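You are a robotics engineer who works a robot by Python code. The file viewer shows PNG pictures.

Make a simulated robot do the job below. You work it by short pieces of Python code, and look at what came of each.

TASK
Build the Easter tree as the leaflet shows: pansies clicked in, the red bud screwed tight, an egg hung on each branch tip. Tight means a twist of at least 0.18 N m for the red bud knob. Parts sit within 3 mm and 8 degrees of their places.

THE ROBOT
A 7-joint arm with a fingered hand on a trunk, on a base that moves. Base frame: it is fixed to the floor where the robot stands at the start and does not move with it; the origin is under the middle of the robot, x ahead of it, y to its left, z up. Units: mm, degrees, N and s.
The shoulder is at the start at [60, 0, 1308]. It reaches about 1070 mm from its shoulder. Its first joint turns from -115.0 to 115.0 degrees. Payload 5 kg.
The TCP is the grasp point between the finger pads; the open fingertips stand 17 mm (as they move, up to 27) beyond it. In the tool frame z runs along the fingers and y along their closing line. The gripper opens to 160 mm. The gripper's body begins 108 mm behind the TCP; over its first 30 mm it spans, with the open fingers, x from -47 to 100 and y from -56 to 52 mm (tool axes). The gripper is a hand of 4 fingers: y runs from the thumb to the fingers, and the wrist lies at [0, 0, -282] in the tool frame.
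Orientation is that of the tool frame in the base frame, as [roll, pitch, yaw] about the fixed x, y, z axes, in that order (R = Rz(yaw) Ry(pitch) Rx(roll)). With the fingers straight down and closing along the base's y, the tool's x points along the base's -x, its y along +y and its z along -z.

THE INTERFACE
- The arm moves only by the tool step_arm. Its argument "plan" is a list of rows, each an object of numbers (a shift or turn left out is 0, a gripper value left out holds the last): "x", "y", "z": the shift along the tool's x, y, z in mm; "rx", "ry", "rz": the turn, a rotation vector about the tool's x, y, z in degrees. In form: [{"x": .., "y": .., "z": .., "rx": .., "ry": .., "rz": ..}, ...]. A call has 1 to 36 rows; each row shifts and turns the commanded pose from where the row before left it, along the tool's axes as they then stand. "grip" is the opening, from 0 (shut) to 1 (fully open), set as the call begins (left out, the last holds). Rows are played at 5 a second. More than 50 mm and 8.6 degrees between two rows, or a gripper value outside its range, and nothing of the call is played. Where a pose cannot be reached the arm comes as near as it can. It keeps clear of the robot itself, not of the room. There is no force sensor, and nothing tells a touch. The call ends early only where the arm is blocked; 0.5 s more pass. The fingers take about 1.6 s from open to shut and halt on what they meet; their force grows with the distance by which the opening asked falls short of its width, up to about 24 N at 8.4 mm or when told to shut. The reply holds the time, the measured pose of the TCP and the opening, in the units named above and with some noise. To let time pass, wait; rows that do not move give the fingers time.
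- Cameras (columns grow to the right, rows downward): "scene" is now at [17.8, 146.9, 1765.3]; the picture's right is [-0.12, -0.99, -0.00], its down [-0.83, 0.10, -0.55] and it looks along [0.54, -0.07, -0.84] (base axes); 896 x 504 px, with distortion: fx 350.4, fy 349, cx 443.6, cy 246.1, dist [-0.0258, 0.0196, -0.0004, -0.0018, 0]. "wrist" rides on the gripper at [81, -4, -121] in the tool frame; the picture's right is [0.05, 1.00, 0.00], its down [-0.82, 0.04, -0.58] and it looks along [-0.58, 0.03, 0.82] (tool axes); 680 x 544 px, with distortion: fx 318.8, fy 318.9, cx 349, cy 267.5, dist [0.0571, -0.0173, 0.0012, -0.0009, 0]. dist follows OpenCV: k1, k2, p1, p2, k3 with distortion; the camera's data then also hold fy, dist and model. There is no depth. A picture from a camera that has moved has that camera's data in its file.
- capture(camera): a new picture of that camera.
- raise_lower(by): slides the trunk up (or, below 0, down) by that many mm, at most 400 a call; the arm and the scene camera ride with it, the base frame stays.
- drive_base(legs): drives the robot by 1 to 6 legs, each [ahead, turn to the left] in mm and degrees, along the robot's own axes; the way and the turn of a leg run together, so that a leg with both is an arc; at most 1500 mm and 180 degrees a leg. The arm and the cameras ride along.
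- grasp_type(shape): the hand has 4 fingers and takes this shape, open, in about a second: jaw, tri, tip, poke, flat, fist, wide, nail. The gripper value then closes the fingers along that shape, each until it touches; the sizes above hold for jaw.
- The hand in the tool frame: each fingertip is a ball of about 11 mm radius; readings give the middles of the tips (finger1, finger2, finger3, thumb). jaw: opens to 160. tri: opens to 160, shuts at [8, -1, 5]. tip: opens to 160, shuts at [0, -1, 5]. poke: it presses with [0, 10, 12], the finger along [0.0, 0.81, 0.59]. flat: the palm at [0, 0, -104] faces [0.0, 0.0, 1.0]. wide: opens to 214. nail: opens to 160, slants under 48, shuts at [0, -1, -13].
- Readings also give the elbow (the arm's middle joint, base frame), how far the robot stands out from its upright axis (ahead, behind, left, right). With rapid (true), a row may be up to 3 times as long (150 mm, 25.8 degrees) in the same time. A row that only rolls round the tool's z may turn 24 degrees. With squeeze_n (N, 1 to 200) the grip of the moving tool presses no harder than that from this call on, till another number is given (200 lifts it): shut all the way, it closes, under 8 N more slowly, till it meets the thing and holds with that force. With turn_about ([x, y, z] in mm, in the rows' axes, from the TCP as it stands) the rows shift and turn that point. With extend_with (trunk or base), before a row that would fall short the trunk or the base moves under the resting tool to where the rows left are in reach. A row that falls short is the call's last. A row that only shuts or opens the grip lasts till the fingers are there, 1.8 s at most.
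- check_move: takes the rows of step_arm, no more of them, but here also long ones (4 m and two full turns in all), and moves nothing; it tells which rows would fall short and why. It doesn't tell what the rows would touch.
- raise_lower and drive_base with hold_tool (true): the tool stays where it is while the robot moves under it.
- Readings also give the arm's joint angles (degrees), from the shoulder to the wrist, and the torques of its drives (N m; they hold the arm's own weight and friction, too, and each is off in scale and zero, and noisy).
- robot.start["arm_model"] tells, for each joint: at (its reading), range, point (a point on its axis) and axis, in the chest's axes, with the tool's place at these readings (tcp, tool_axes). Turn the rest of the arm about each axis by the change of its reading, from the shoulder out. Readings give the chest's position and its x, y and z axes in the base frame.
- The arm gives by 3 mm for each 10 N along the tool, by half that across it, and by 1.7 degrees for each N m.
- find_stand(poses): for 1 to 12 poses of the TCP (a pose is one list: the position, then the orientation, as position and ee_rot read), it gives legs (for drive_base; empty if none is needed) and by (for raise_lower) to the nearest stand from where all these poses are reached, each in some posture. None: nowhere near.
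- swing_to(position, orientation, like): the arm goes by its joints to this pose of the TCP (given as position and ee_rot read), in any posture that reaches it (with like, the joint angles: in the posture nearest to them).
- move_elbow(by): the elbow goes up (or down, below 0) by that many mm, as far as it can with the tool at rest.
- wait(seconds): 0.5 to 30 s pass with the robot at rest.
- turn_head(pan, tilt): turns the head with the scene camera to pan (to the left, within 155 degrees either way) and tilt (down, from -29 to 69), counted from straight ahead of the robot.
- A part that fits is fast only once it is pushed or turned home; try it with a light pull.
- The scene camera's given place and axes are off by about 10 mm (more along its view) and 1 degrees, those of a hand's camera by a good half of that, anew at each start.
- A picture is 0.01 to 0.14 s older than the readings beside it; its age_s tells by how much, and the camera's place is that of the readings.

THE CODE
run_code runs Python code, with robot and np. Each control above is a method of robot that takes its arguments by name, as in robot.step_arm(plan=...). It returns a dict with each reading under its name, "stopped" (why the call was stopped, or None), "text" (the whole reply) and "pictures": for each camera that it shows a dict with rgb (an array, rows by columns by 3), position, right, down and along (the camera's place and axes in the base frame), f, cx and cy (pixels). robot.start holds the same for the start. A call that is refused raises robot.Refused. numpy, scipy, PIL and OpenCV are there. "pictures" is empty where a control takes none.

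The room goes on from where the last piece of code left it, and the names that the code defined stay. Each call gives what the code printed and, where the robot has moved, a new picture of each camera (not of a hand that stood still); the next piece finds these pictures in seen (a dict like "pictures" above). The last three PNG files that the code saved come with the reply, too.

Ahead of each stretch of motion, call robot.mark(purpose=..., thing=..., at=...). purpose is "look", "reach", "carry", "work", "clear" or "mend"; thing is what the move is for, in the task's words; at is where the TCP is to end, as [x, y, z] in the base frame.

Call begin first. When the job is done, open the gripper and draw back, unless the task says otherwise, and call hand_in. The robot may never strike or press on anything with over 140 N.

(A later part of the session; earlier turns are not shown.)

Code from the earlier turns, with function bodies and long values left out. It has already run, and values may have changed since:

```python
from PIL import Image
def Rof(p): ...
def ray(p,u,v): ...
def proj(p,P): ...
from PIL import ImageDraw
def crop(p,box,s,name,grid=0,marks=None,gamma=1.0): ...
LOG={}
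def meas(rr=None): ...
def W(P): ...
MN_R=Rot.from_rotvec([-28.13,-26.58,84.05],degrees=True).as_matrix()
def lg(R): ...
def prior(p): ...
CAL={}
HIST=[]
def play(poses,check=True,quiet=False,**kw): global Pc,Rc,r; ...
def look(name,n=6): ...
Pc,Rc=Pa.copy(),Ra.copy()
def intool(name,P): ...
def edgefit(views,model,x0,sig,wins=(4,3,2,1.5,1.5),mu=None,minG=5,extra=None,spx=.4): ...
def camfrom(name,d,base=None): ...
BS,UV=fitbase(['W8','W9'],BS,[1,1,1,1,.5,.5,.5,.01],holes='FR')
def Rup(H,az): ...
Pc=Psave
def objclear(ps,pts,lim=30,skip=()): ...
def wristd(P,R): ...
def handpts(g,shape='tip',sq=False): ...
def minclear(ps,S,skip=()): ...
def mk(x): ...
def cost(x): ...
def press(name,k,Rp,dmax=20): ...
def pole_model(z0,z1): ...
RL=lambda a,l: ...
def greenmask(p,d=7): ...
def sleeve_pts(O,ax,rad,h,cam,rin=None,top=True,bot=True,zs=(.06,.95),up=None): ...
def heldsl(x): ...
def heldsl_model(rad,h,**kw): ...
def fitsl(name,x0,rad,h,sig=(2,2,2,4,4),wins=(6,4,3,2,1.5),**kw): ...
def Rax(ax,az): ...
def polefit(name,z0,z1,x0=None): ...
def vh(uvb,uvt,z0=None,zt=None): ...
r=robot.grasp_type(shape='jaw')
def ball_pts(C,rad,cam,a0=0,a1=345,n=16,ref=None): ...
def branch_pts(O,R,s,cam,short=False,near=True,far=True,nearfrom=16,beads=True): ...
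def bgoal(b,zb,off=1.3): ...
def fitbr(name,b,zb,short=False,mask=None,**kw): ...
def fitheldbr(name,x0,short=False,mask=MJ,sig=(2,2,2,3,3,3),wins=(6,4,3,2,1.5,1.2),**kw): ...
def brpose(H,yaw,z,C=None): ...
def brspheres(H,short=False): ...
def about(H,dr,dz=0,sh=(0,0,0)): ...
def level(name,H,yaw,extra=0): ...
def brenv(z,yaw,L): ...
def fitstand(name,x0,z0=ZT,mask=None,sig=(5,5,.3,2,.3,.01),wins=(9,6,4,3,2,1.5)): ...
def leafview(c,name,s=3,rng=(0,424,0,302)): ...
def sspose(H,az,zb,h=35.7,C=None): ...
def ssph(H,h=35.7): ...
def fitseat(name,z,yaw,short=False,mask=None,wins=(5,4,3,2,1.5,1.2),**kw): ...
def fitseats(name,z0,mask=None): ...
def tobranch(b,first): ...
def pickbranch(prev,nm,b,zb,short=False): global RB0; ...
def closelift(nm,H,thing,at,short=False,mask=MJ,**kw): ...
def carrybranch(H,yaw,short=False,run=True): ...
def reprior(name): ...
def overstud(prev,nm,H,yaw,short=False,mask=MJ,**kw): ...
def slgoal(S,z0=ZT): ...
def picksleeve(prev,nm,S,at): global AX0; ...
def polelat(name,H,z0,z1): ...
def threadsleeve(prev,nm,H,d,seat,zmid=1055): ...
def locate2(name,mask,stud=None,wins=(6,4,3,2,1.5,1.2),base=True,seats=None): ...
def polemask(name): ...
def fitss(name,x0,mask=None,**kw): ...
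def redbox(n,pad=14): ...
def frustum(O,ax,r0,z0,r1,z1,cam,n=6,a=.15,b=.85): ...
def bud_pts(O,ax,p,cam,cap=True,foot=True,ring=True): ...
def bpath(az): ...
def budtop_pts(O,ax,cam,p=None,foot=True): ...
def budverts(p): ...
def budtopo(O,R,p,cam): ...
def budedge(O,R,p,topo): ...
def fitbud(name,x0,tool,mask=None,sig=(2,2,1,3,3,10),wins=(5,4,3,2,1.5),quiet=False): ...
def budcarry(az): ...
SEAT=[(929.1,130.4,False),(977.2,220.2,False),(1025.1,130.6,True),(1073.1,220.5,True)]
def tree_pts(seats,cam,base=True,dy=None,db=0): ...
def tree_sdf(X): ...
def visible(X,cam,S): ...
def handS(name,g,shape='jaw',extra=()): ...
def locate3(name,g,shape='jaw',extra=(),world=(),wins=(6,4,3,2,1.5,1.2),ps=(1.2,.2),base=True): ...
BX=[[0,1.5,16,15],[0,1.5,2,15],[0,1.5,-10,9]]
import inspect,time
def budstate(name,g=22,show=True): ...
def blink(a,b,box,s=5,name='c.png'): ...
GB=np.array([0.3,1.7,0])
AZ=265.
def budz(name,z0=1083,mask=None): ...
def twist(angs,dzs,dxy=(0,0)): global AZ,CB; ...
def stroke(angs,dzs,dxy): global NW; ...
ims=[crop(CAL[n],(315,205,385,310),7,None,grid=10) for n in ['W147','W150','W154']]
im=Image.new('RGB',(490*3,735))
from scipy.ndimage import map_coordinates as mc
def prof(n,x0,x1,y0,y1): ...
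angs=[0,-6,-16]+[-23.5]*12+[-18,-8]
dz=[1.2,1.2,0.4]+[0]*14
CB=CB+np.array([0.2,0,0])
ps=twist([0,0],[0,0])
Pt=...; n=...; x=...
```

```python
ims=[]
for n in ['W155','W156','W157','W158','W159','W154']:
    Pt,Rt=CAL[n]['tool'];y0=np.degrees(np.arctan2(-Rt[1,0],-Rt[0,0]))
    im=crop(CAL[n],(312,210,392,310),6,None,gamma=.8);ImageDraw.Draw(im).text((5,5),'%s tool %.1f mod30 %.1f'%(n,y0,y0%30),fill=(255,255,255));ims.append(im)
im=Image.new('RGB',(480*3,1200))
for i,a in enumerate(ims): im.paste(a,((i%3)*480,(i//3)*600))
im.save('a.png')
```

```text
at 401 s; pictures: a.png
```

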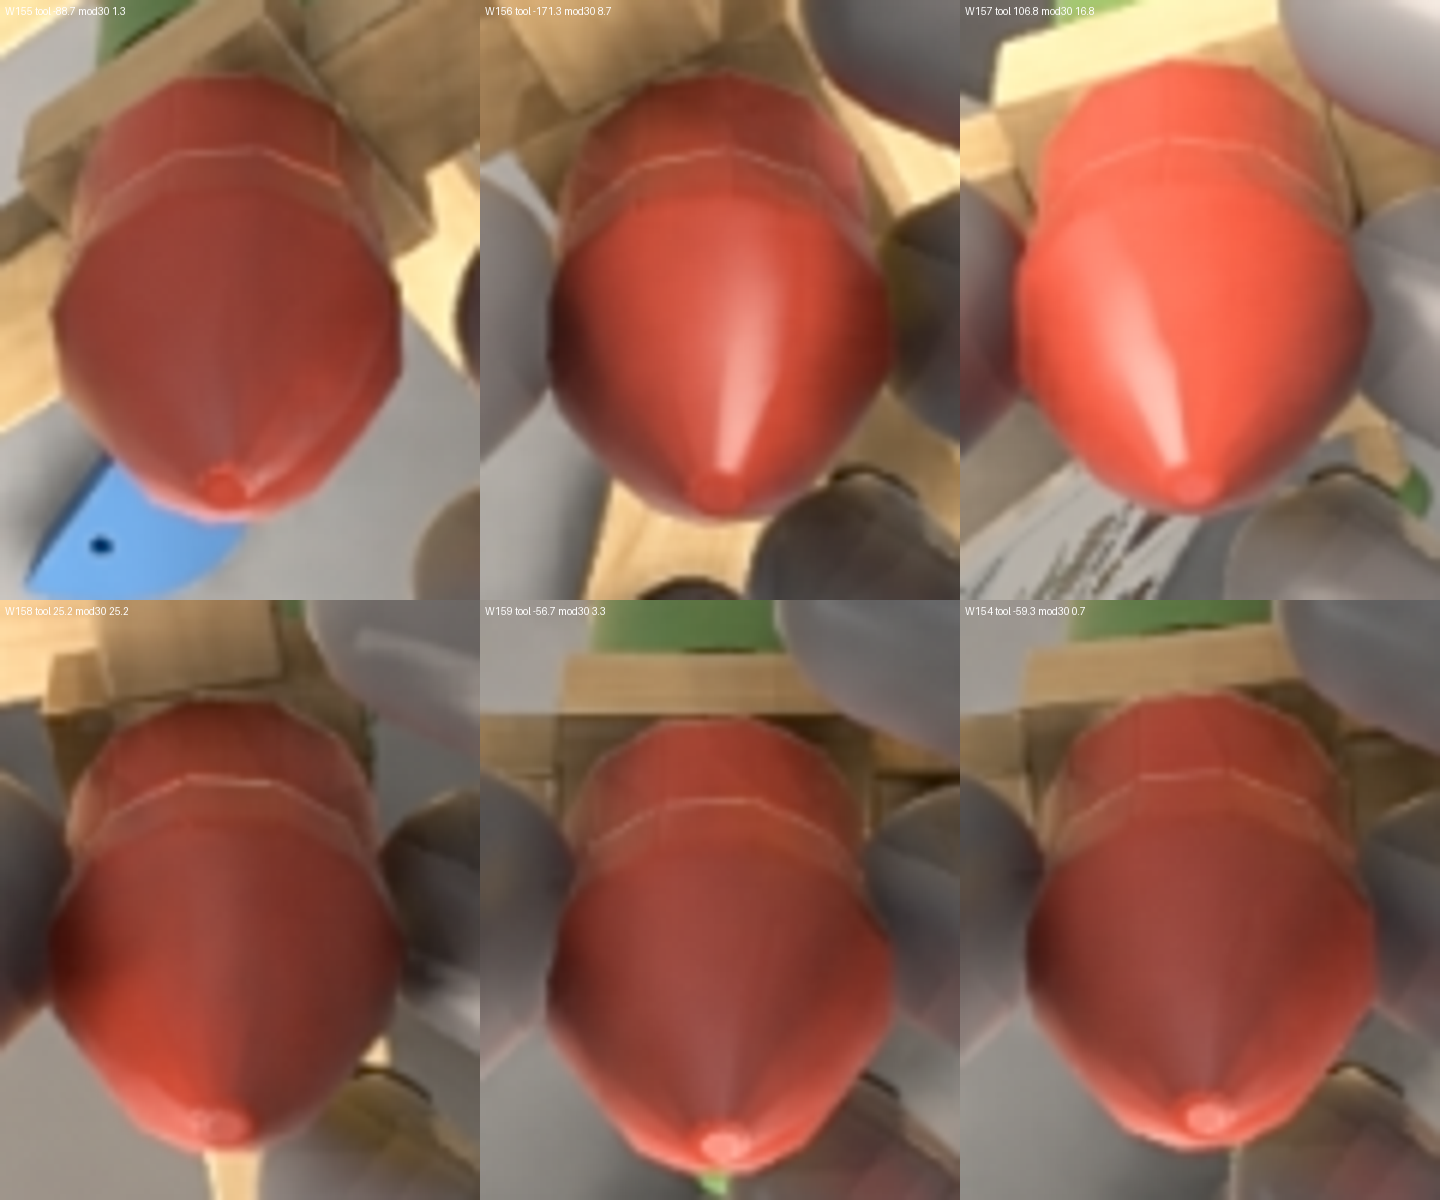

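```python
def locate4(name,g,dy0=(0,0,0,0),shape='jaw',extra=(),world=(),wins=(6,4,3,2,1.5,1.2),ps=(1.2,.2),base=True,db0=.55,sdy=2,quiet=False):
    pri=prior(LOG[name]);q=dict(CAL[name]);q['mask']=np.ones((544,680),bool);q['mask'][485:]=False
    S=handS(name,g,shape,extra)
    if len(world): S=np.vstack([S,world])
    A=tree_pts(SEAT,q,base,dy0,db0)[0]
    ok=visible(A,q,S)&((A-q['position'])@q['along']>40)
    def m(x,i,cam):
        c=camfrom(name,x[:6],pri);a,t=tree_pts(SEAT,c,base,x[7:11],x[6]);return a[ok],t[ok],c
    x0=np.r_[np.zeros(6),db0,dy0]
    x,sd,UV,st=edgefit([q],m,x0,[ps[0]]*3+[ps[1]]*3+[1]+[sdy]*4,wins=wins,minG=4)
    CAL[name]=camfrom(name,x[:6],pri)
    if not quiet: print(name,'cam',np.round(x,2).tolist(),st)
    return x,UV[0]
for n,d in [('W156',(-.3,-1,-.2,-.4)),('W157',(-.5,-.8,-.5,-1.8)),('W158',(-.7,-1,-1.5,-3)),('W159',(-.7,-1.4,-2.3,-5))]:
    x,uv=locate4(n,22,d,extra=BX)
crop(CAL['W159'],(170,0,540,330),3.5,'a.png',marks=uv)
```

```text
W156 cam [-0.17, 0.85, 0.97, -0.2, -0.06, 0.0, 0.86, -0.4, -1.2, -0.23, -0.46] [(255, 291, 0.32)]
W157 cam [0.91, 1.56, 0.13, -0.03, 0.06, -0.03, 0.58, -0.59, -0.93, -0.65, -2.06] [(237, 267, 0.26)]
W158 cam [0.05, -0.06, 0.3, 0.02, -0.02, -0.02, 0.55, -0.92, -1.22, -1.78, -3.26] [(302, 324, 0.19)]
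W159 cam [-0.81, 1.0, 0.46, -0.04, -0.15, 0.05, 0.53, -0.92, -1.57, -2.73, -4.38] [(246, 262, 0.21)]
at 401 s; pictures: a.png
```

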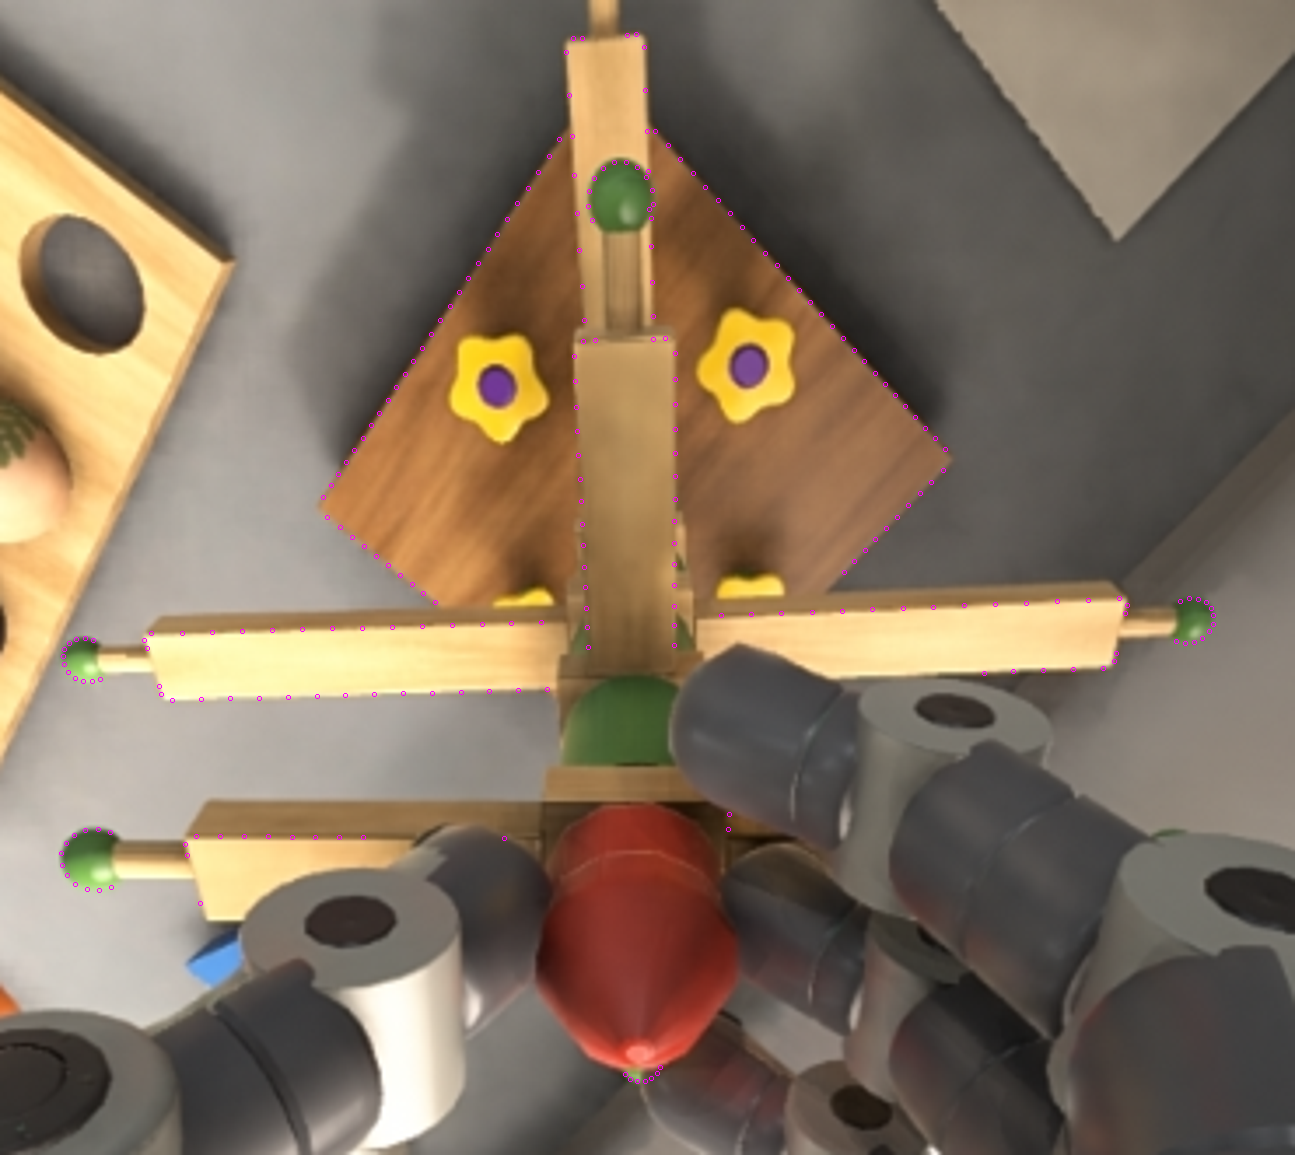

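```python
def tipz(n,guess):
    g=CAL[n]['rgb'][:,:,1];x0,y0=int(round(guess[0])),int(round(guess[1]))
    for it in range(2):
        w=g[y0-3:y0+4,x0-4:x0+5].astype(float);w=np.clip(w-(w.max()*.5+np.percentile(w,15)*.5),0,None);yy,xx=np.mgrid[y0-3:y0+4,x0-4:x0+5]
        c=((w*xx).sum()/w.sum(),(w*yy).sum()/w.sum());x0,y0=int(round(c[0])),int(round(c[1]))
    d=ray(CAL[n],*c) if len(inspect.signature(ray).parameters)==3 else ray(CAL[n],c)
    d=np.ravel(d);P=CAL[n]['position'];A=np.array([835.1,51.4]);t=((A-P[:2])@d[:2])/(d[:2]@d[:2]);X=P+t*d
    return np.round(c,2),np.round(X,2)
for n in ['W147','W150','W154']: locate4(n,22,extra=BX)
for n,g in [('W147',(348.3,293.2)),('W150',(351.5,296.5)),('W154',(352.7,295.8)),('W159',(352.3,300.8))]: print(n,*tipz(n,g))
for h in HIST[-16:]: print(h[2]['time'],h[2]['joint torques'],h[2]['fingertips'])
```

```text
W147 cam [0.55, 0.69, 0.72, -0.14, -0.07, 0.01, 0.53, -0.07, -0.03, -0.07, 0.26] [(251, 271, 0.24)]
W150 cam [0.59, -0.02, 1.09, -0.01, 0.01, 0.1, 0.52, -0.11, -0.03, -0.14, 0.19] [(240, 259, 0.25)]
W154 cam [0.32, 0.4, 0.65, -0.11, -0.05, 0.03, 0.52, -0.1, -0.02, -0.14, 0.21] [(245, 260, 0.24)]
Traceback (most recent call last):
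  File "code227", line 10, in <module>
    for n,g in [('W147',(348.3,293.2)),('W150',(351.5,296.5)),('W154',(352.7,295.8)),('W159',(352.3,300.8))]: print(n,*tipz(n,g))
                                                                                                                       ~~~~^^^^^
  File "code227", line 7, in tipz
    d=np.ravel(d);P=CAL[n]['position'];A=np.array([835.1,51.4]);t=((A-P[:2])@d[:2])/(d[:2]@d[:2]);X=P+t*d
                                                                                                    ~^~~~
ValueError: operands could not be broadcast together with shapes (3,) (6,)
at 401 s; pictures: none, as the robot has not moved
```

```python
def tipz(n,guess):
    g=CAL[n]['rgb'][:,:,1];x0,y0=int(round(guess[0])),int(round(guess[1]))
    for it in range(2):
        w=g[y0-3:y0+4,x0-4:x0+5].astype(float);w=np.clip(w-(w.max()*.5+np.percentile(w,15)*.5),0,None);yy,xx=np.mgrid[y0-3:y0+4,x0-4:x0+5]
        c=((w*xx).sum()/w.sum(),(w*yy).sum()/w.sum());x0,y0=int(round(c[0])),int(round(c[1]))
    P,d=ray(CAL[n],*c) if len(inspect.signature(ray).parameters)==3 else ray(CAL[n],c)
    A=np.array([835.1,51.4]);t=((A-P[:2])@d[:2])/(d[:2]@d[:2]);X=P+t*d
    return np.round(c,2).tolist(),np.round(X,2).tolist()
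for n,g in [('W147',(348.3,293.2)),('W150',(351.5,296.5)),('W154',(352.7,295.8)),('W159',(352.3,300.8))]: print(n,*tipz(n,g))
for h in HIST[-16:]: print(h[2]['time'],h[2]['joint torques'],h[2]['fingertips'])
```

```text
W147 [349.54, 296.24] [835.98, 52.0, 1123.94]
W150 [353.21, 297.32] [836.11, 52.12, 1121.31]
W154 [353.5, 296.36] [835.84, 51.93, 1120.33]
W159 [352.93, 301.42] [835.62, 51.8, 1120.24]
369.3 [1.52, -20.34, -13.6, -3.55, 0.33, 0.44, 0.02] [[29.7, 19.5, 5.5], [0.6, 23.3, 5.8], [-30.6, 19.3, 5.2], [0.3, -24.3, 3.9]]
374.2 [0.19, -22.07, -5.88, -6.08, 0.17, 0.02, 0.01] [[30.0, 30.7, 5.5], [-0.2, 31.0, 5.7], [-30.4, 31.0, 5.9], [0.5, -34.4, 4.2]]
375.7 [0.54, -22.03, -5.45, -6.11, 0.07, 0.37, 0.04] [[30.1, 19.5, 4.8], [0.4, 24.0, 7.5], [-30.3, 18.7, 5.4], [-0.1, -22.7, 3.1]]
377.9 [0.05, -20.01, -9.79, -4.7, -0.1, 0.34, 0.02] [[29.4, 17.3, 5.7], [0.2, 25.3, 6.7], [-30.2, 16.2, 4.1], [-0.6, -21.9, 2.6]]
380.2 [0.48, -19.57, -11.77, -3.29, 0.48, 0.11, 0.06] [[29.4, 17.3, 5.7], [-0.4, 24.0, 7.9], [-30.2, 16.2, 4.1], [-0.2, -22.0, 3.5]]
384.2 [0.77, -21.66, -5.81, -5.94, 0.09, -0.03, -0.07] [[29.8, 31.0, 6.2], [0.4, 32.1, 6.0], [-30.8, 31.3, 5.6], [0.3, -32.9, 4.0]]
385.6 [0.43, -22.41, -5.76, -6.13, 0.02, 0.36, -0.04] [[30.0, 19.9, 4.6], [0.2, 24.9, 5.6], [-29.9, 21.4, 5.3], [0.5, -23.2, 2.6]]
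387.1 [2.74, -20.14, -9.04, -4.62, -0.95, -0.39, -0.04] [[30.2, 18.0, 4.9], [-0.7, 24.7, 7.0], [-30.3, 18.9, 5.0], [-0.1, -21.9, 4.3]]
388.6 [0.51, -19.13, -10.07, -3.91, -0.11, -0.75, 0.07] [[30.2, 18.0, 4.9], [0.2, 24.2, 5.7], [-30.3, 18.9, 5.0], [-0.1, -21.9, 4.3]]
390.3 [-1.08, -21.21, -11.62, -4.0, 0.49, -0.39, -0.04] [[29.9, 16.9, 4.8], [0.0, 24.9, 6.2], [-30.1, 18.7, 5.1], [-0.1, -21.9, 4.3]]
394.4 [-0.72, -22.41, -4.89, -5.77, 0.18, -0.04, 0.09] [[29.9, 32.0, 6.0], [0.5, 32.3, 7.3], [-29.5, 31.0, 5.5], [-0.5, -34.6, 3.8]]
395.7 [0.44, -22.49, -5.44, -5.85, -0.01, 0.09, 0.01] [[29.9, 20.5, 4.9], [-0.4, 24.7, 6.2], [-29.5, 21.0, 5.4], [0.2, -22.8, 2.7]]
397.1 [1.6, -19.71, -7.91, -4.58, -0.76, -0.44, 0.0] [[30.2, 16.7, 4.7], [0.1, 25.9, 6.0], [-30.6, 18.3, 4.9], [-0.2, -21.4, 2.4]]
398.4 [3.06, -19.46, -10.99, -3.55, -1.15, -0.72, 0.04] [[30.2, 16.7, 4.7], [0.2, 24.3, 7.4], [-30.6, 18.3, 4.9], [-0.7, -22.5, 3.7]]
399.7 [0.48, -21.23, -10.82, -4.72, 0.08, -0.6, 0.08] [[30.5, 15.8, 4.6], [0.2, 24.3, 7.4], [-30.2, 16.6, 5.3], [0.3, -23.1, 3.4]]
401.2 [2.52, -20.34, -14.21, -3.22, -0.63, 0.45, 0.07] [[30.5, 15.8, 4.6], [0.2, 24.3, 7.4], [-29.5, 16.2, 4.8], [-0.9, -21.3, 2.8]]
at 401 s; pictures: none, as the robot has not moved
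```

```python
x=robot.check_move(plan=[dict(rz=1.0)]);print(x.keys());print(x['text'])
for n in ['W146','W147','W149','W150','W152','W153','W154','W156','W157','W158','W159']:
    Pt,Rt=CAL[n]['tool'];Rk=LOG[n]['cmd'][1];print(n,'cal',np.round(lg(Rt@Rk.T),2).tolist(),'meas',np.round(lg(meas(LOG[n]['read'])[1]@Rk.T),2).tolist(),'cam',np.round(lg(Rof(LOG[n])@MN_R.T@Rk.T),2).tolist())
T=[robot.wait(seconds=0.5)['joint torques'] for i in range(3)];print(T)
```

```text
dict_keys(['stopped', 'text', 'every row is in reach', 'fingertips at the last pose, as now bent (base frame)', 'pictures'])
every row is in reach
fingertips at the last pose, as now bent (base frame): [[725.0, 412.0, 1095.0], [754.0, 402.0, 1093.0], [775.0, 378.0, 1095.0], [729.0, 364.0, 1097.0]]
W146 cal [0.11, 0.15, -0.28] meas [0.07, 0.12, -0.2] cam [0.09, 0.1, -0.25]
W147 cal [-0.15, -0.15, -0.04] meas [0.05, -0.09, 0.0] cam [-0.07, -0.1, -0.1]
W149 cal [0.35, 0.13, -0.2] meas [0.32, -0.02, -0.2] cam [0.39, 0.11, -0.26]
W150 cal [0.12, -0.06, -0.13] meas [0.19, -0.12, -0.3] cam [0.1, -0.05, -0.24]
W152 cal [-0.2, 0.06, -0.18] meas [-0.09, 0.03, -0.2] cam [0.08, 0.15, -0.27]
W153 cal [-0.01, -0.36, -0.27] meas [0.23, -0.19, -0.3] cam [0.14, -0.24, -0.23]
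W154 cal [0.09, -0.25, -0.31] meas [0.38, -0.24, -0.3] cam [0.08, -0.23, -0.47]
W156 cal [-0.2, 0.13, -0.39] meas [-0.03, 0.2, -0.4] cam [0.02, 0.25, -0.5]
W157 cal [0.26, 0.07, -0.29] meas [0.32, -0.01, -0.3] cam [0.34, 0.03, -0.3]
W158 cal [0.07, -0.03, -0.05] meas [0.09, 0.04, 0.0] cam [0.02, -0.07, -0.07]
W159 cal [-0.11, -0.09, 0.15] meas [-0.05, 0.08, 0.2] cam [-0.09, 0.04, 0.03]
[[4.26, -20.76, -14.6, -3.35, -0.93, 0.6, 0.05], [3.95, -20.42, -14.7, -3.53, -0.94, 0.54, 0.05], [3.58, -20.11, -14.52, -3.12, -0.97, 0.53, 0.1]]
at 403 s; pictures: scene, wrist
```

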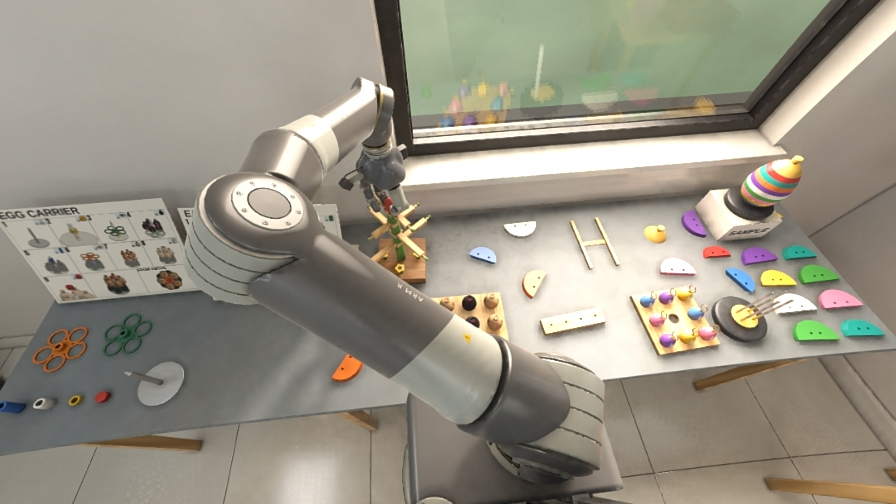

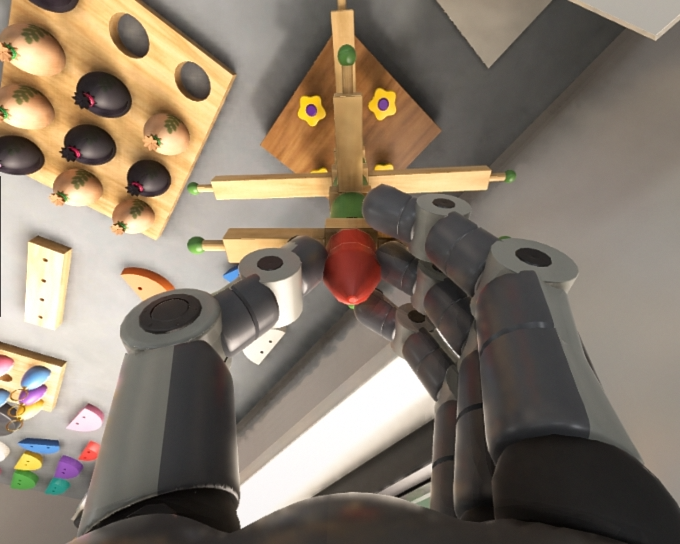

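```python
print(AZ,CB)
angs=[0,-6,-16]+[-23.5]*12+[-18,-8]
dz=[1.2,1.2,0.6]+[0]*14
ps=twist(angs,dz,(834.9-CB[0],51.7-CB[1]));print(AZ,CB)
robot.mark(purpose='work',thing='red bud',at=W(ps[-1][0]))
play(ps,grip=42/160)
look('W160');x4,uv=locate4('W160',42,(-.9,-1.6,-2.7,-4.4),extra=BX);x,uv=budz('W160',1080,mask=np.ones((544,680),bool));NW=161
Pt,Rt=CAL['W160']['tool'];print(Pt,'bud in tool',intool('W160',x[:3]),r['fingertips'],r["joints allow a turn about the tool's z of"])
blink('W155','W160',(300,180,400,310),6)
```

```text
-57.0 [ 833.4   51.8 1101. ]
273.0 [ 834.9   51.7 1104. ]
t 406.8 17 rows; cmd [ 833.2   51.3 1104. ] err [ 0.2 -1.4 -1.7] [0.19, 0.11, 0.4] open 42.3 q [-46.2, 37.6, -33.0, 97.2, -138.4, -61.8, -163.2] tips [0.3, 31.9, 7.0] [0.6, -34.1, 4.7]
W160 cam [-0.3, 0.66, 0.76, -0.12, -0.07, 0.19, 0.75, -0.81, -1.53, -2.57, -3.73] [(264, 275, 0.35)]
W160 [834.9, 51.84, 1080.4, -80.69] rel yaw 5.8 [0.04, 0.14, 0.21, 0.95] [(74, 74, 0.51)] tool z 1103.66
[ 833.1   50.8 1103.7] bud in tool [ 0.9  1.9 23.3] [[30.4, 30.9, 5.8], [0.3, 31.9, 7.0], [-29.5, 31.6, 5.9], [0.6, -34.1, 4.7]] [350.0, -20.0]
at 407 s; pictures: scene, wrist, c.png
```

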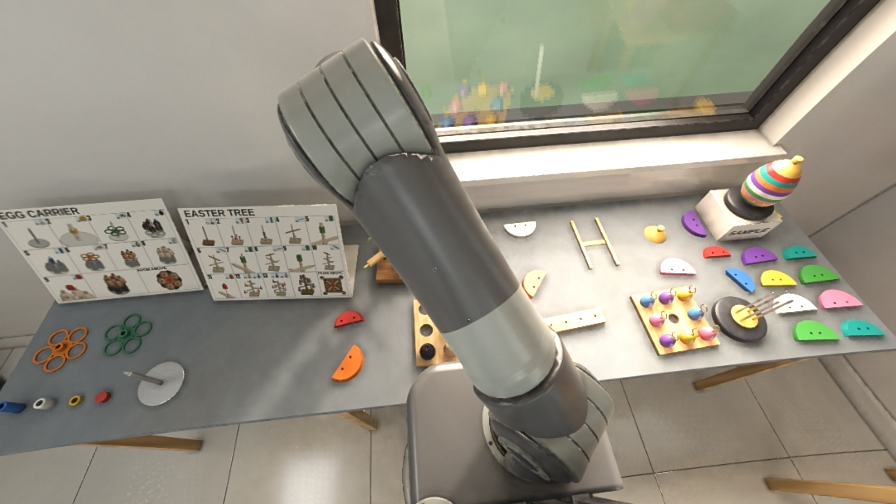

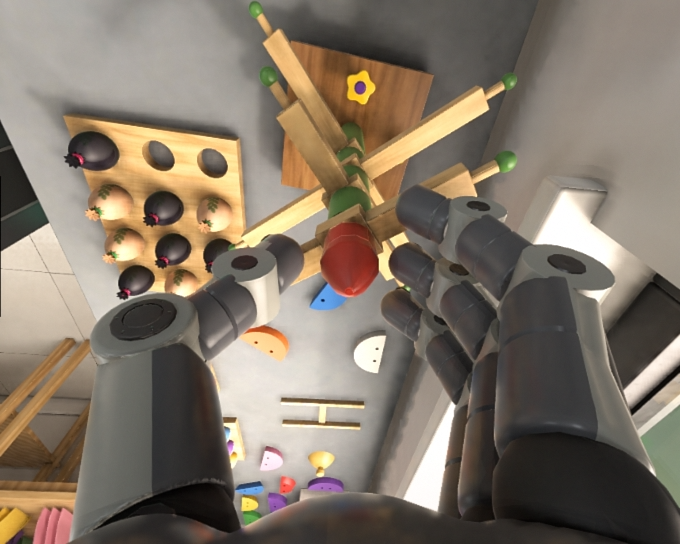

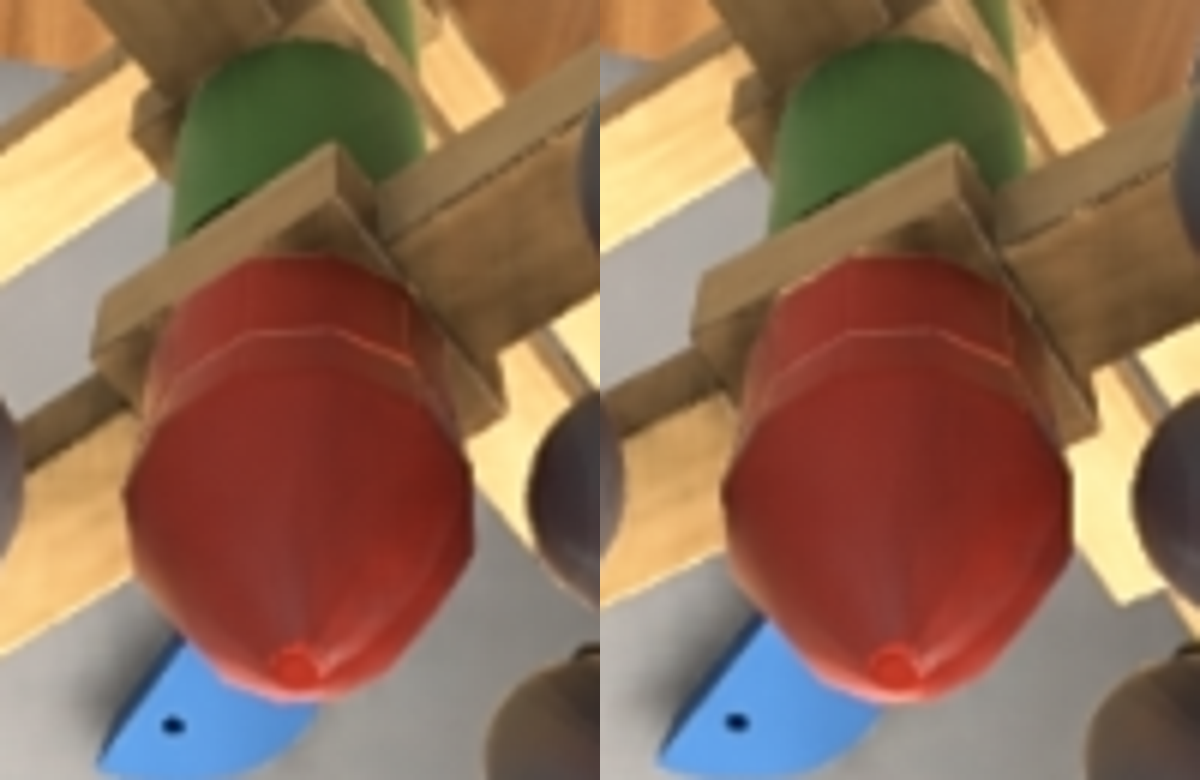

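```python
from scipy.ndimage import gaussian_filter as gf
def ringyaw(n,c0=(835.1,51.4,1080.3)):
    "yaw (mod 30) of the facets from the light line round the foot's top"
    c=CAL[n];g=c['rgb'][:,:,1].astype(float);rid=gf(g,.6)-gf(g,2.0)
    Pt,Rt=c['tool'];y0=np.degrees(np.arctan2(-Rt[1,0],-Rt[0,0]));best=[]
    th=np.radians(y0+180+np.linspace(-48,48,49))
    for y in np.arange(0,30,.5):
        ph=(np.degrees(th)-y+15)%30-15;rr=13.7*np.cos(np.radians(15))/np.cos(np.radians(ph))
        uv=proj(c,np.c_[c0[0]+rr*np.cos(th),c0[1]+rr*np.sin(th),np.full(len(th),c0[2]+12.9)])
        b=max((mc(rid,[uv[:,1]+dy,uv[:,0]+dx],order=3,prefilter=False).mean(),dx,dy) for dx in np.arange(-1,1.01,.5) for dy in np.arange(-2.5,2.51,.25))
        best.append((b[0],y,b[1],b[2]))
    b=max(best);return b[1],round(float((b[1]-y0+15)%30-15),1),b[2],b[3],round(b[0],1),round(min(best)[0],1)
for n in ['W145','W146','W147','W148','W149','W150','W151','W152','W153','W154','W155','W156','W157','W158','W159','W160']: print(n,ringyaw(n,(835.1,51.4,{'W145':1082.7,'W146':1082.3,'W147':1081.8,'W148':1081.8,'W149':1081.3,'W150':1080.9,'W151':1080.9,'W152':1080.6}.get(n,1080.3))))
```

```text
W145 (np.float64(23.0), -2.0, np.float64(0.0), np.float64(0.25), np.float64(5.9), np.float64(5.4))
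W146 (np.float64(17.0), 0.3, np.float64(-1.0), np.float64(0.0), np.float64(5.6), np.float64(5.0))
W147 (np.float64(5.0), 4.0, np.float64(0.5), np.float64(-0.25), np.float64(6.4), np.float64(5.4))
W148 (np.float64(6.0), 4.6, np.float64(-0.5), np.float64(-0.5), np.float64(5.8), np.float64(5.1))
W149 (np.float64(18.5), 3.7, np.float64(-0.5), np.float64(0.0), np.float64(6.0), np.float64(5.4))
W150 (np.float64(5.0), 4.1, np.float64(0.0), np.float64(-0.5), np.float64(5.0), np.float64(4.3))
W151 (np.float64(5.0), 3.6, np.float64(-0.5), np.float64(-0.5), np.float64(5.7), np.float64(5.1))
W152 (np.float64(18.5), 7.7, np.float64(-1.0), np.float64(1.0), np.float64(5.9), np.float64(5.1))
W153 (np.float64(27.0), 6.3, np.float64(1.0), np.float64(0.75), np.float64(6.4), np.float64(5.5))
W154 (np.float64(9.5), 8.8, np.float64(0.0), np.float64(-0.5), np.float64(4.6), np.float64(3.7))
W155 (np.float64(9.0), 7.7, np.float64(-0.5), np.float64(-0.75), np.float64(5.8), np.float64(4.6))
W156 (np.float64(22.0), 13.4, np.float64(-1.0), np.float64(0.25), np.float64(5.2), np.float64(4.1))
W157 (np.float64(12.5), -4.2, np.float64(-1.0), np.float64(-0.5), np.float64(4.5), np.float64(3.8))
W158 (np.float64(25.5), 0.6, np.float64(-0.5), np.float64(-0.25), np.float64(6.8), np.float64(5.8))
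W159 (np.float64(11.5), 8.4, np.float64(0.0), np.float64(-0.75), np.float64(5.7), np.float64(5.1))
W160 (np.float64(10.5), 7.0, np.float64(0.0), np.float64(-0.25), np.float64(5.4), np.float64(4.5))
at 407 s; pictures: none, as the robot has not moved
```

```python
CB=CB+np.array([0.0,0.4,0])
robot.mark(purpose='work',thing='red bud',at=W(CB-np.array([0,0,1.5])))
ps=twist([0,0],[0,0]);play(ps,grip=15/160,squeeze_n=16)
print(r['fingertips'],r['joint torques'])
DY=np.array([-.8,-1.5,-2.6,-3.8])
def nudge(angs,dzs,dxy=(0,0)):
    global NW,DY
    play(twist(angs,dzs,dxy));n='W%d'%NW;NW+=1
    look(n);x4,uv=locate4(n,20,DY,extra=BX);DY=x4[7:11];Pt,Rt=CAL[n]['tool']
    print('  ring',[float(a) for a in ringyaw(n)],'tool-cmd',np.round(Pt-Pc,2),np.round(lg(Rt@Rc.T),2).tolist(),r['fingertips'],r['joint torques']);return n
n=nudge([4,5,3],[-.8,-.5,-.2])
crop(CAL[n],(270,170,430,330),5,'b.png',grid=20)
```

```text
t 408.3 2 rows; cmd [ 833.2   51.7 1104. ] err [-1.4  0.5 -2.7] [-0.01, 0.2, 0.0] open 23.5 q [-46.4, 37.7, -33.1, 97.3, -138.4, -61.6, -162.9] tips [0.2, 24.8, 7.1] [-0.1, -22.3, 2.4]
[[30.1, 14.6, 4.6], [0.2, 24.8, 7.1], [-29.9, 14.9, 3.7], [-0.1, -22.3, 2.4]] [0.57, -23.43, -6.02, -7.11, 0.21, 0.75, 0.02]
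t 409.2 3 rows; cmd [ 833.2   52.1 1102.5] err [-2.4 -0.3 -2.4] [0.18, -0.13, 0.2] open 19.8 q [-48.0, 38.1, -35.2, 97.6, -136.7, -61.6, -152.2] tips [0.2, 24.8, 7.1] [-0.3, -21.3, 3.4]
W161 cam [-0.47, 0.4, 1.47, -0.08, -0.18, 0.12, 0.67, -1.0, -1.72, -2.75, -4.1] [(236, 239, 0.25)]
  ring [8.0, -13.3, 0.0, -0.25, 6.0, 4.6] tool-cmd [-1.4 -0.3  0.4] [0.04, -0.27, 0.27] [[29.2, 13.1, 5.1], [0.2, 24.8, 7.1], [-30.7, 13.7, 4.3], [-0.3, -21.3, 3.4]] [1.12, -21.93, -6.78, -6.95, 0.33, 1.05, 0.09]
at 409 s; pictures: scene, wrist, b.png
```

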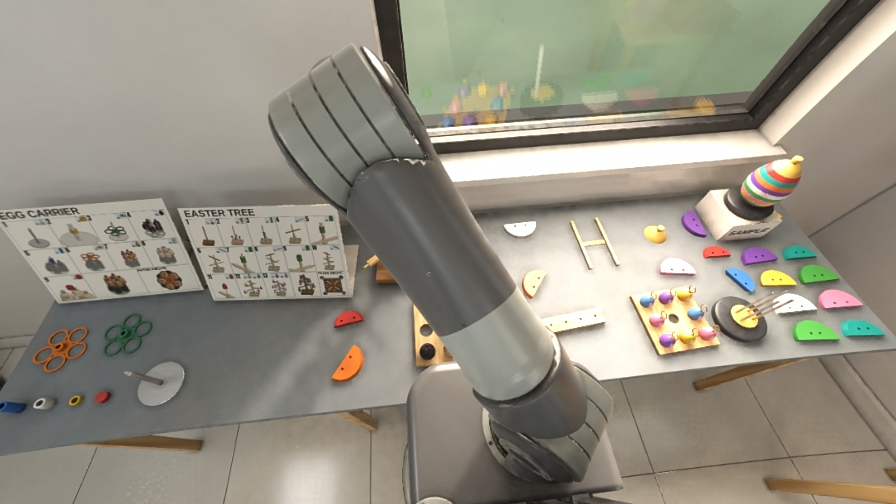

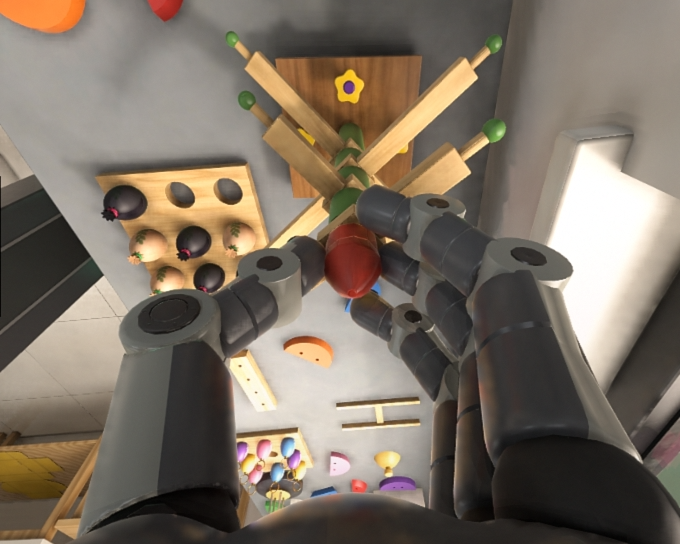

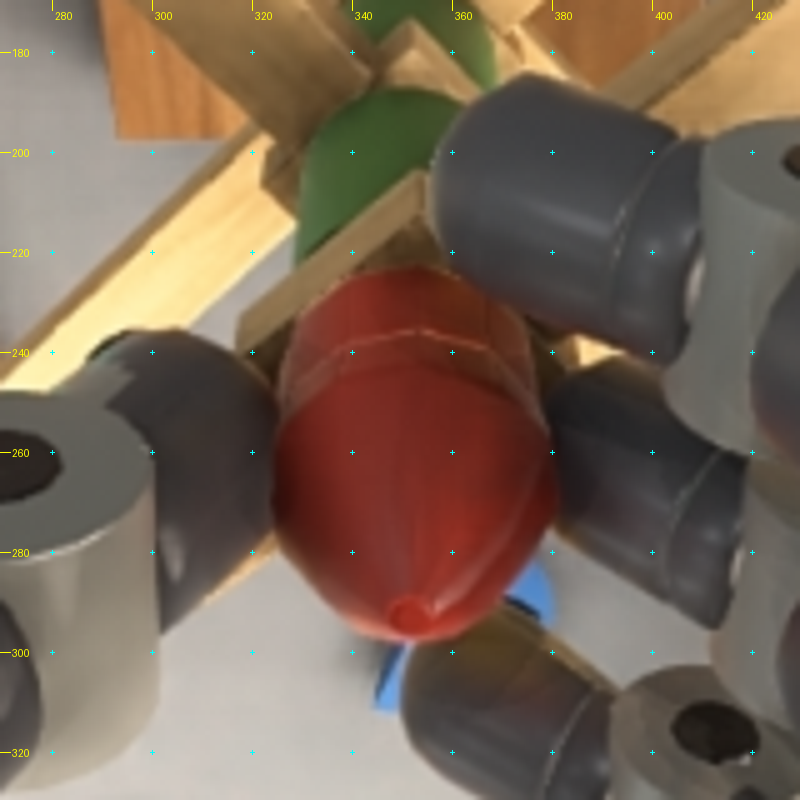

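```python
n=nudge([4,6,4],[-.3,-.2,-.1],(-1.4,0))
n=nudge([4,6,4],[-.1,-.1,0],(0,0))
blink('W162','W163',(300,190,400,310),6)
```

```text
t 410.2 3 rows; cmd [ 831.8   52.5 1101.9] err [ 1.2  0.1 -1.5] [0.29, -0.34, 0.2] open 20.2 q [-49.6, 38.8, -37.5, 97.8, -134.5, -61.9, -139.6] tips [0.2, 24.8, 7.1] [-0.3, -21.3, 3.4]
W162 cam [-0.32, 0.26, 0.44, -0.05, -0.09, 0.08, 0.78, -0.93, -1.79, -2.74, -4.3] [(233, 259, 0.31)]
  ring [27.5, -9.7, 0.0, 0.0, 5.3, 4.5] tool-cmd [ 0.2 -0.   0.2] [0.23, -0.35, 0.23] [[29.2, 13.1, 5.1], [0.2, 24.8, 7.1], [-30.7, 13.7, 4.3], [-0.3, -21.3, 3.4]] [1.59, -20.81, -7.31, -4.96, -0.4, 0.1, 0.14]
t 411.0 3 rows; cmd [ 832.    52.9 1101.7] err [-2.   0.4 -1.9] [0.16, -0.12, 0.3] open 20.3 q [-51.2, 39.8, -39.7, 97.6, -132.4, -63.0, -126.5] tips [0.2, 24.8, 7.1] [-0.3, -21.3, 3.4]
W163 cam [0.43, -0.18, 0.14, -0.1, -0.05, 0.25, 0.68, -1.03, -1.85, -2.79, -4.23] [(269, 293, 0.27)]
  ring [29.5, 6.0, 0.5, -0.25, 6.0, 5.2] tool-cmd [-0.5 -0.5 -1.1] [0.03, -0.05, 0.52] [[29.2, 13.1, 5.1], [0.2, 24.8, 7.1], [-30.7, 13.7, 4.3], [-0.3, -21.3, 3.4]] [-1.07, -21.84, -6.19, -6.46, 0.82, 0.31, 0.06]
at 411 s; pictures: scene, wrist, c.png
```

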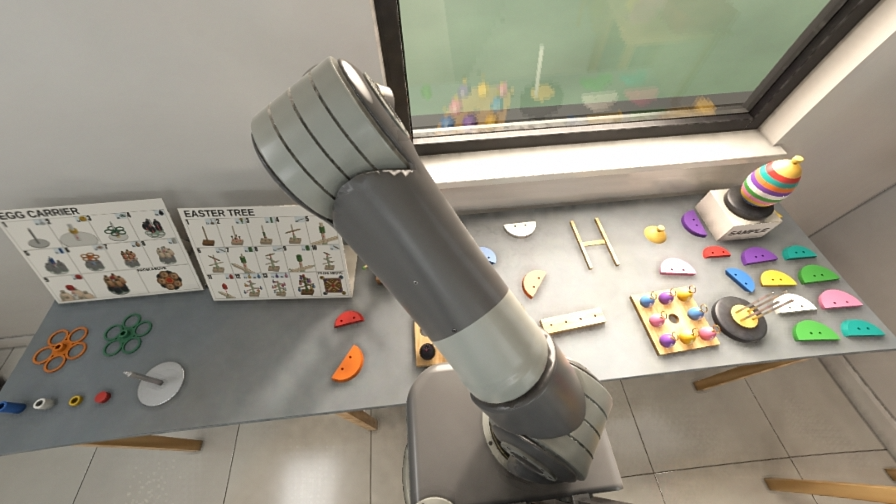

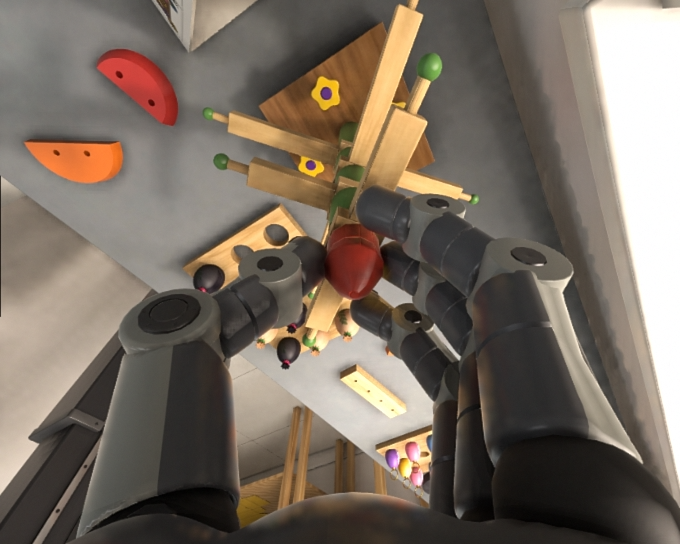

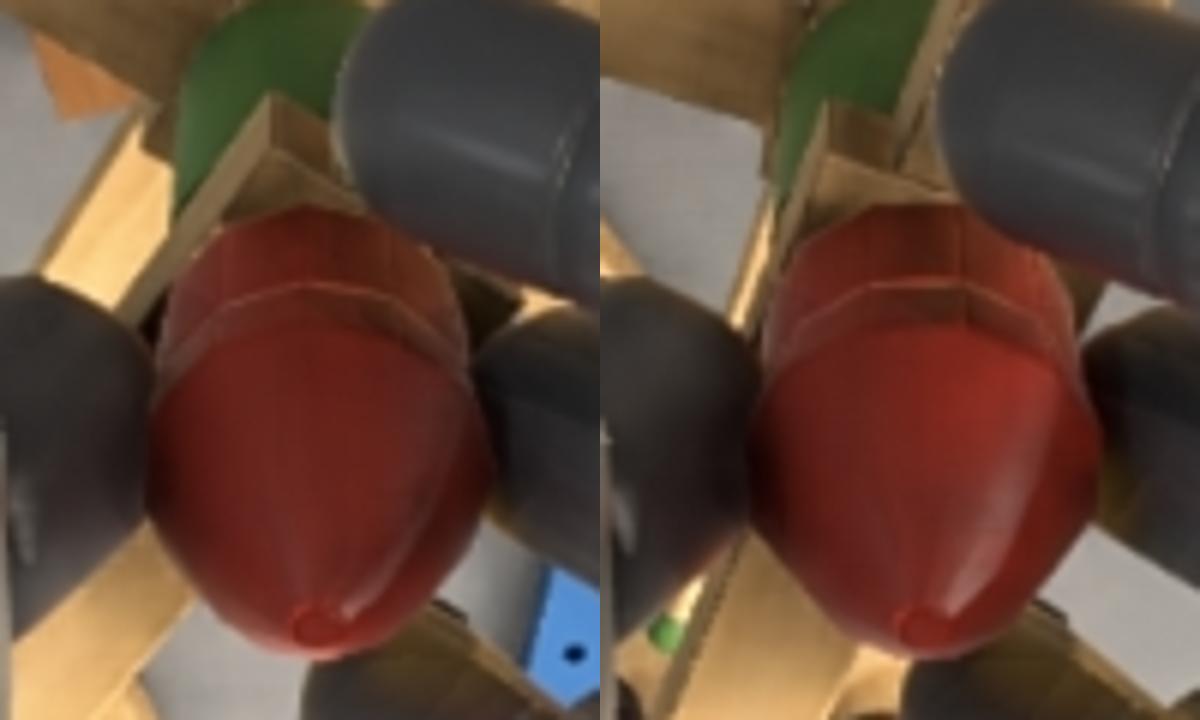

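```python
n=nudge([12,12],[-.2,-.1],(0,0))
n=nudge([12,12],[-.1,0],(0,0))
blink('W164','W165',(300,190,400,310),6)
```

```text
t 411.7 2 rows; cmd [ 832.4   53.4 1101.4] err [-1.7 -0.7 -1.9] [0.05, -0.09, -0.1] open 19.3 q [-53.8, 41.2, -43.4, 97.6, -128.9, -64.3, -103.8] tips [0.2, 24.8, 7.1] [-0.3, -21.3, 3.4]
W164 cam [-0.67, 0.42, 0.36, -0.05, -0.12, 0.15, 0.61, -1.07, -1.85, -2.77, -4.27] [(294, 326, 0.21)]
  ring [27.0, -2.1, 0.0, -0.25, 5.1, 4.4] tool-cmd [-1.3 -0.2 -0.5] [0.01, -0.16, 0.06] [[29.2, 13.1, 5.1], [0.2, 24.8, 7.1], [-30.7, 13.7, 4.3], [-0.3, -21.3, 3.4]] [0.54, -21.04, -7.84, -6.23, 0.51, 0.82, 0.05]
t 412.6 2 rows; cmd [ 833.1   53.8 1101.3] err [-0.6  0.2 -1.6] [0.08, 0.21, -0.0] open 19.6 q [-56.2, 43.5, -47.7, 96.8, -124.2, -67.1, -81.6] tips [0.1, 24.2, 7.1] [0.0, -21.8, 3.7]
W165 cam [-0.1, 0.31, 0.8, -0.09, 0.03, 0.19, 0.91, -1.02, -1.56, -2.68, -4.07] [(252, 286, 0.26)]
  ring [27.0, -8.2, 0.0, 0.0, 5.5, 4.4] tool-cmd [ 0.2  0.3 -0.1] [-0.01, 0.27, 0.22] [[29.2, 13.1, 5.1], [0.1, 24.2, 7.1], [-30.7, 13.7, 4.3], [0.0, -21.8, 3.7]] [2.17, -22.1, -9.84, -6.66, -0.11, 0.39, 0.1]
at 413 s; pictures: scene, wrist, c.png
```

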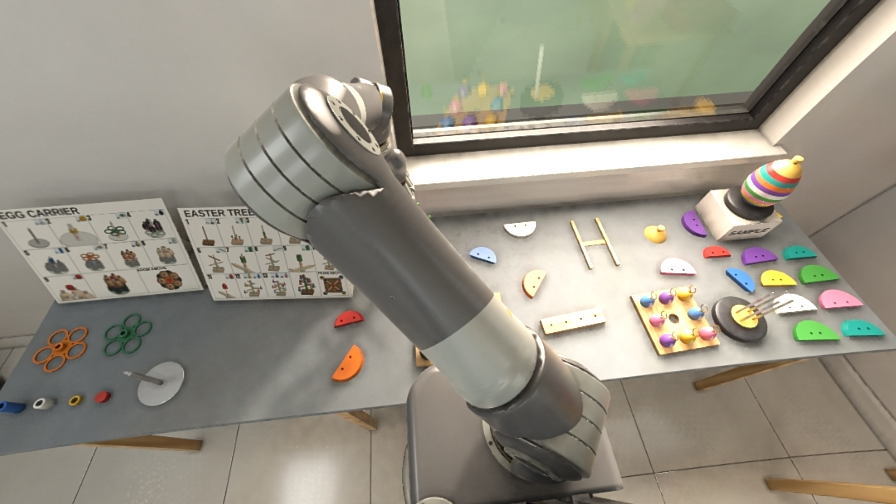

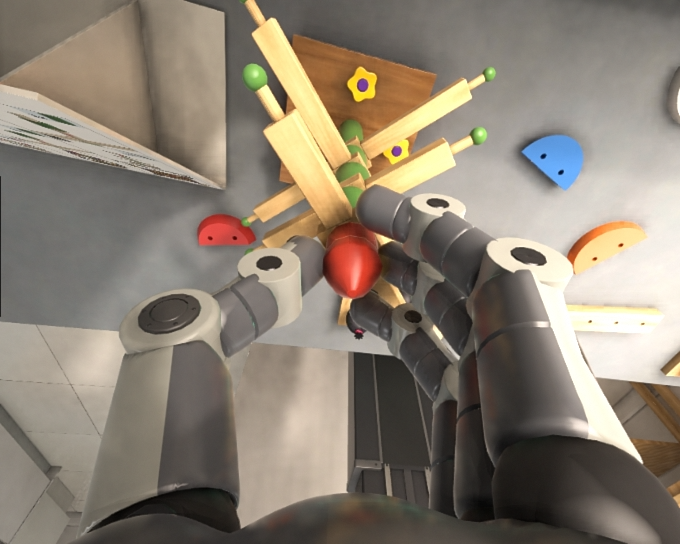

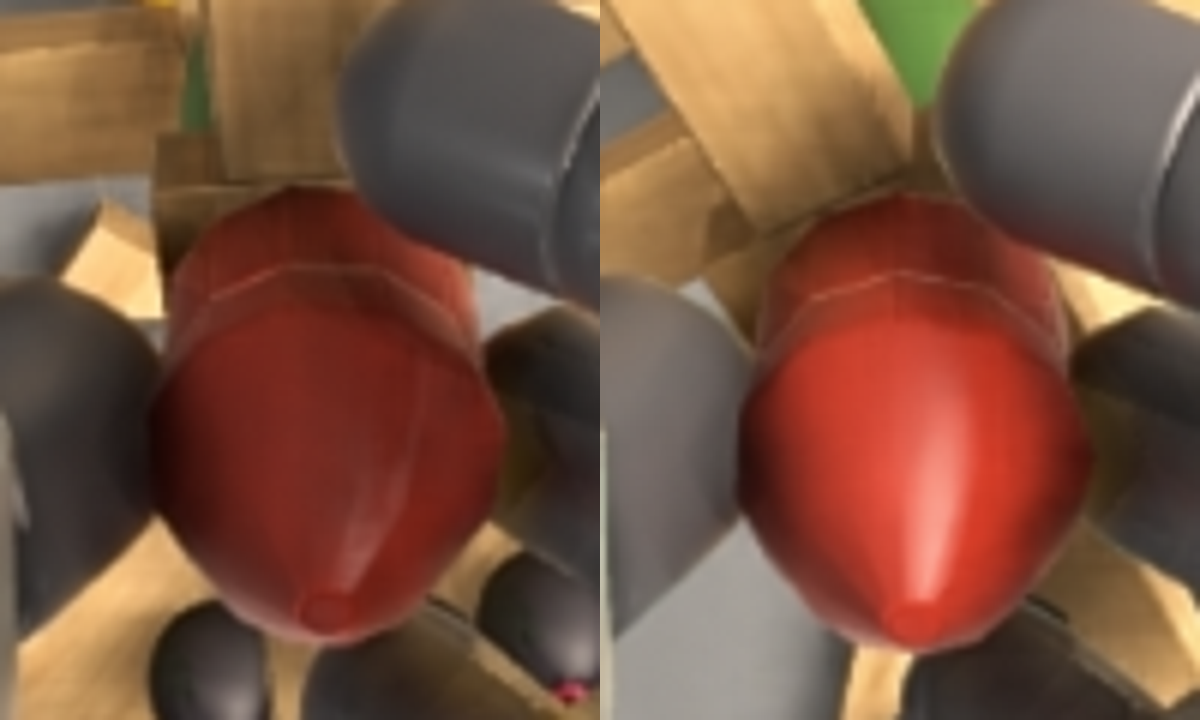

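```python
print(AZ,BS)
GB=GB+np.array([0,0.7,0])
play(twist([3,11,11],[-.1,-.1,0]),squeeze_n=22,grip=15/160);n='W166';NW=167
look(n);x4,uv=locate4(n,20,DY,extra=BX);DY=x4[7:11];Pt,Rt=CAL[n]['tool']
print('  ring',[float(a) for a in ringyaw(n)],'tool-cmd',np.round(Pt-Pc,2),np.round(lg(Rt@Rc.T),2).tolist(),r['fingertips'],r['joint torques'])
blink('W165','W166',(300,190,400,310),6)
```

```text
185.0 [835.4  51.  834.8  -4.3  74.4  51.8   3.4   6. ]
t 413.6 3 rows; cmd [ 834.    54.5 1101.1] err [ 2.1 -1.5 -0.9] [-0.35, -0.09, 0.1] open 19.4 q [-58.3, 45.3, -51.1, 96.5, -121.1, -68.4, -57.8] tips [0.4, 24.9, 8.3] [0.0, -21.8, 3.7]
W166 cam [1.18, 0.04, 1.47, -0.11, 0.08, 0.27, 0.8, -1.12, -1.51, -2.92, -3.99] [(232, 240, 0.23)]
  ring [27.0, -13.3, 0.0, 0.25, 3.9, 2.9] tool-cmd [ 3.  -1.1  0.9] [-0.36, 0.01, 0.31] [[29.2, 13.1, 5.1], [0.4, 24.9, 8.3], [-30.7, 13.7, 4.3], [0.0, -21.8, 3.7]] [-2.24, -20.57, -6.92, -3.93, 0.57, -1.02, 0.23]
at 414 s; pictures: scene, wrist, c.png
```

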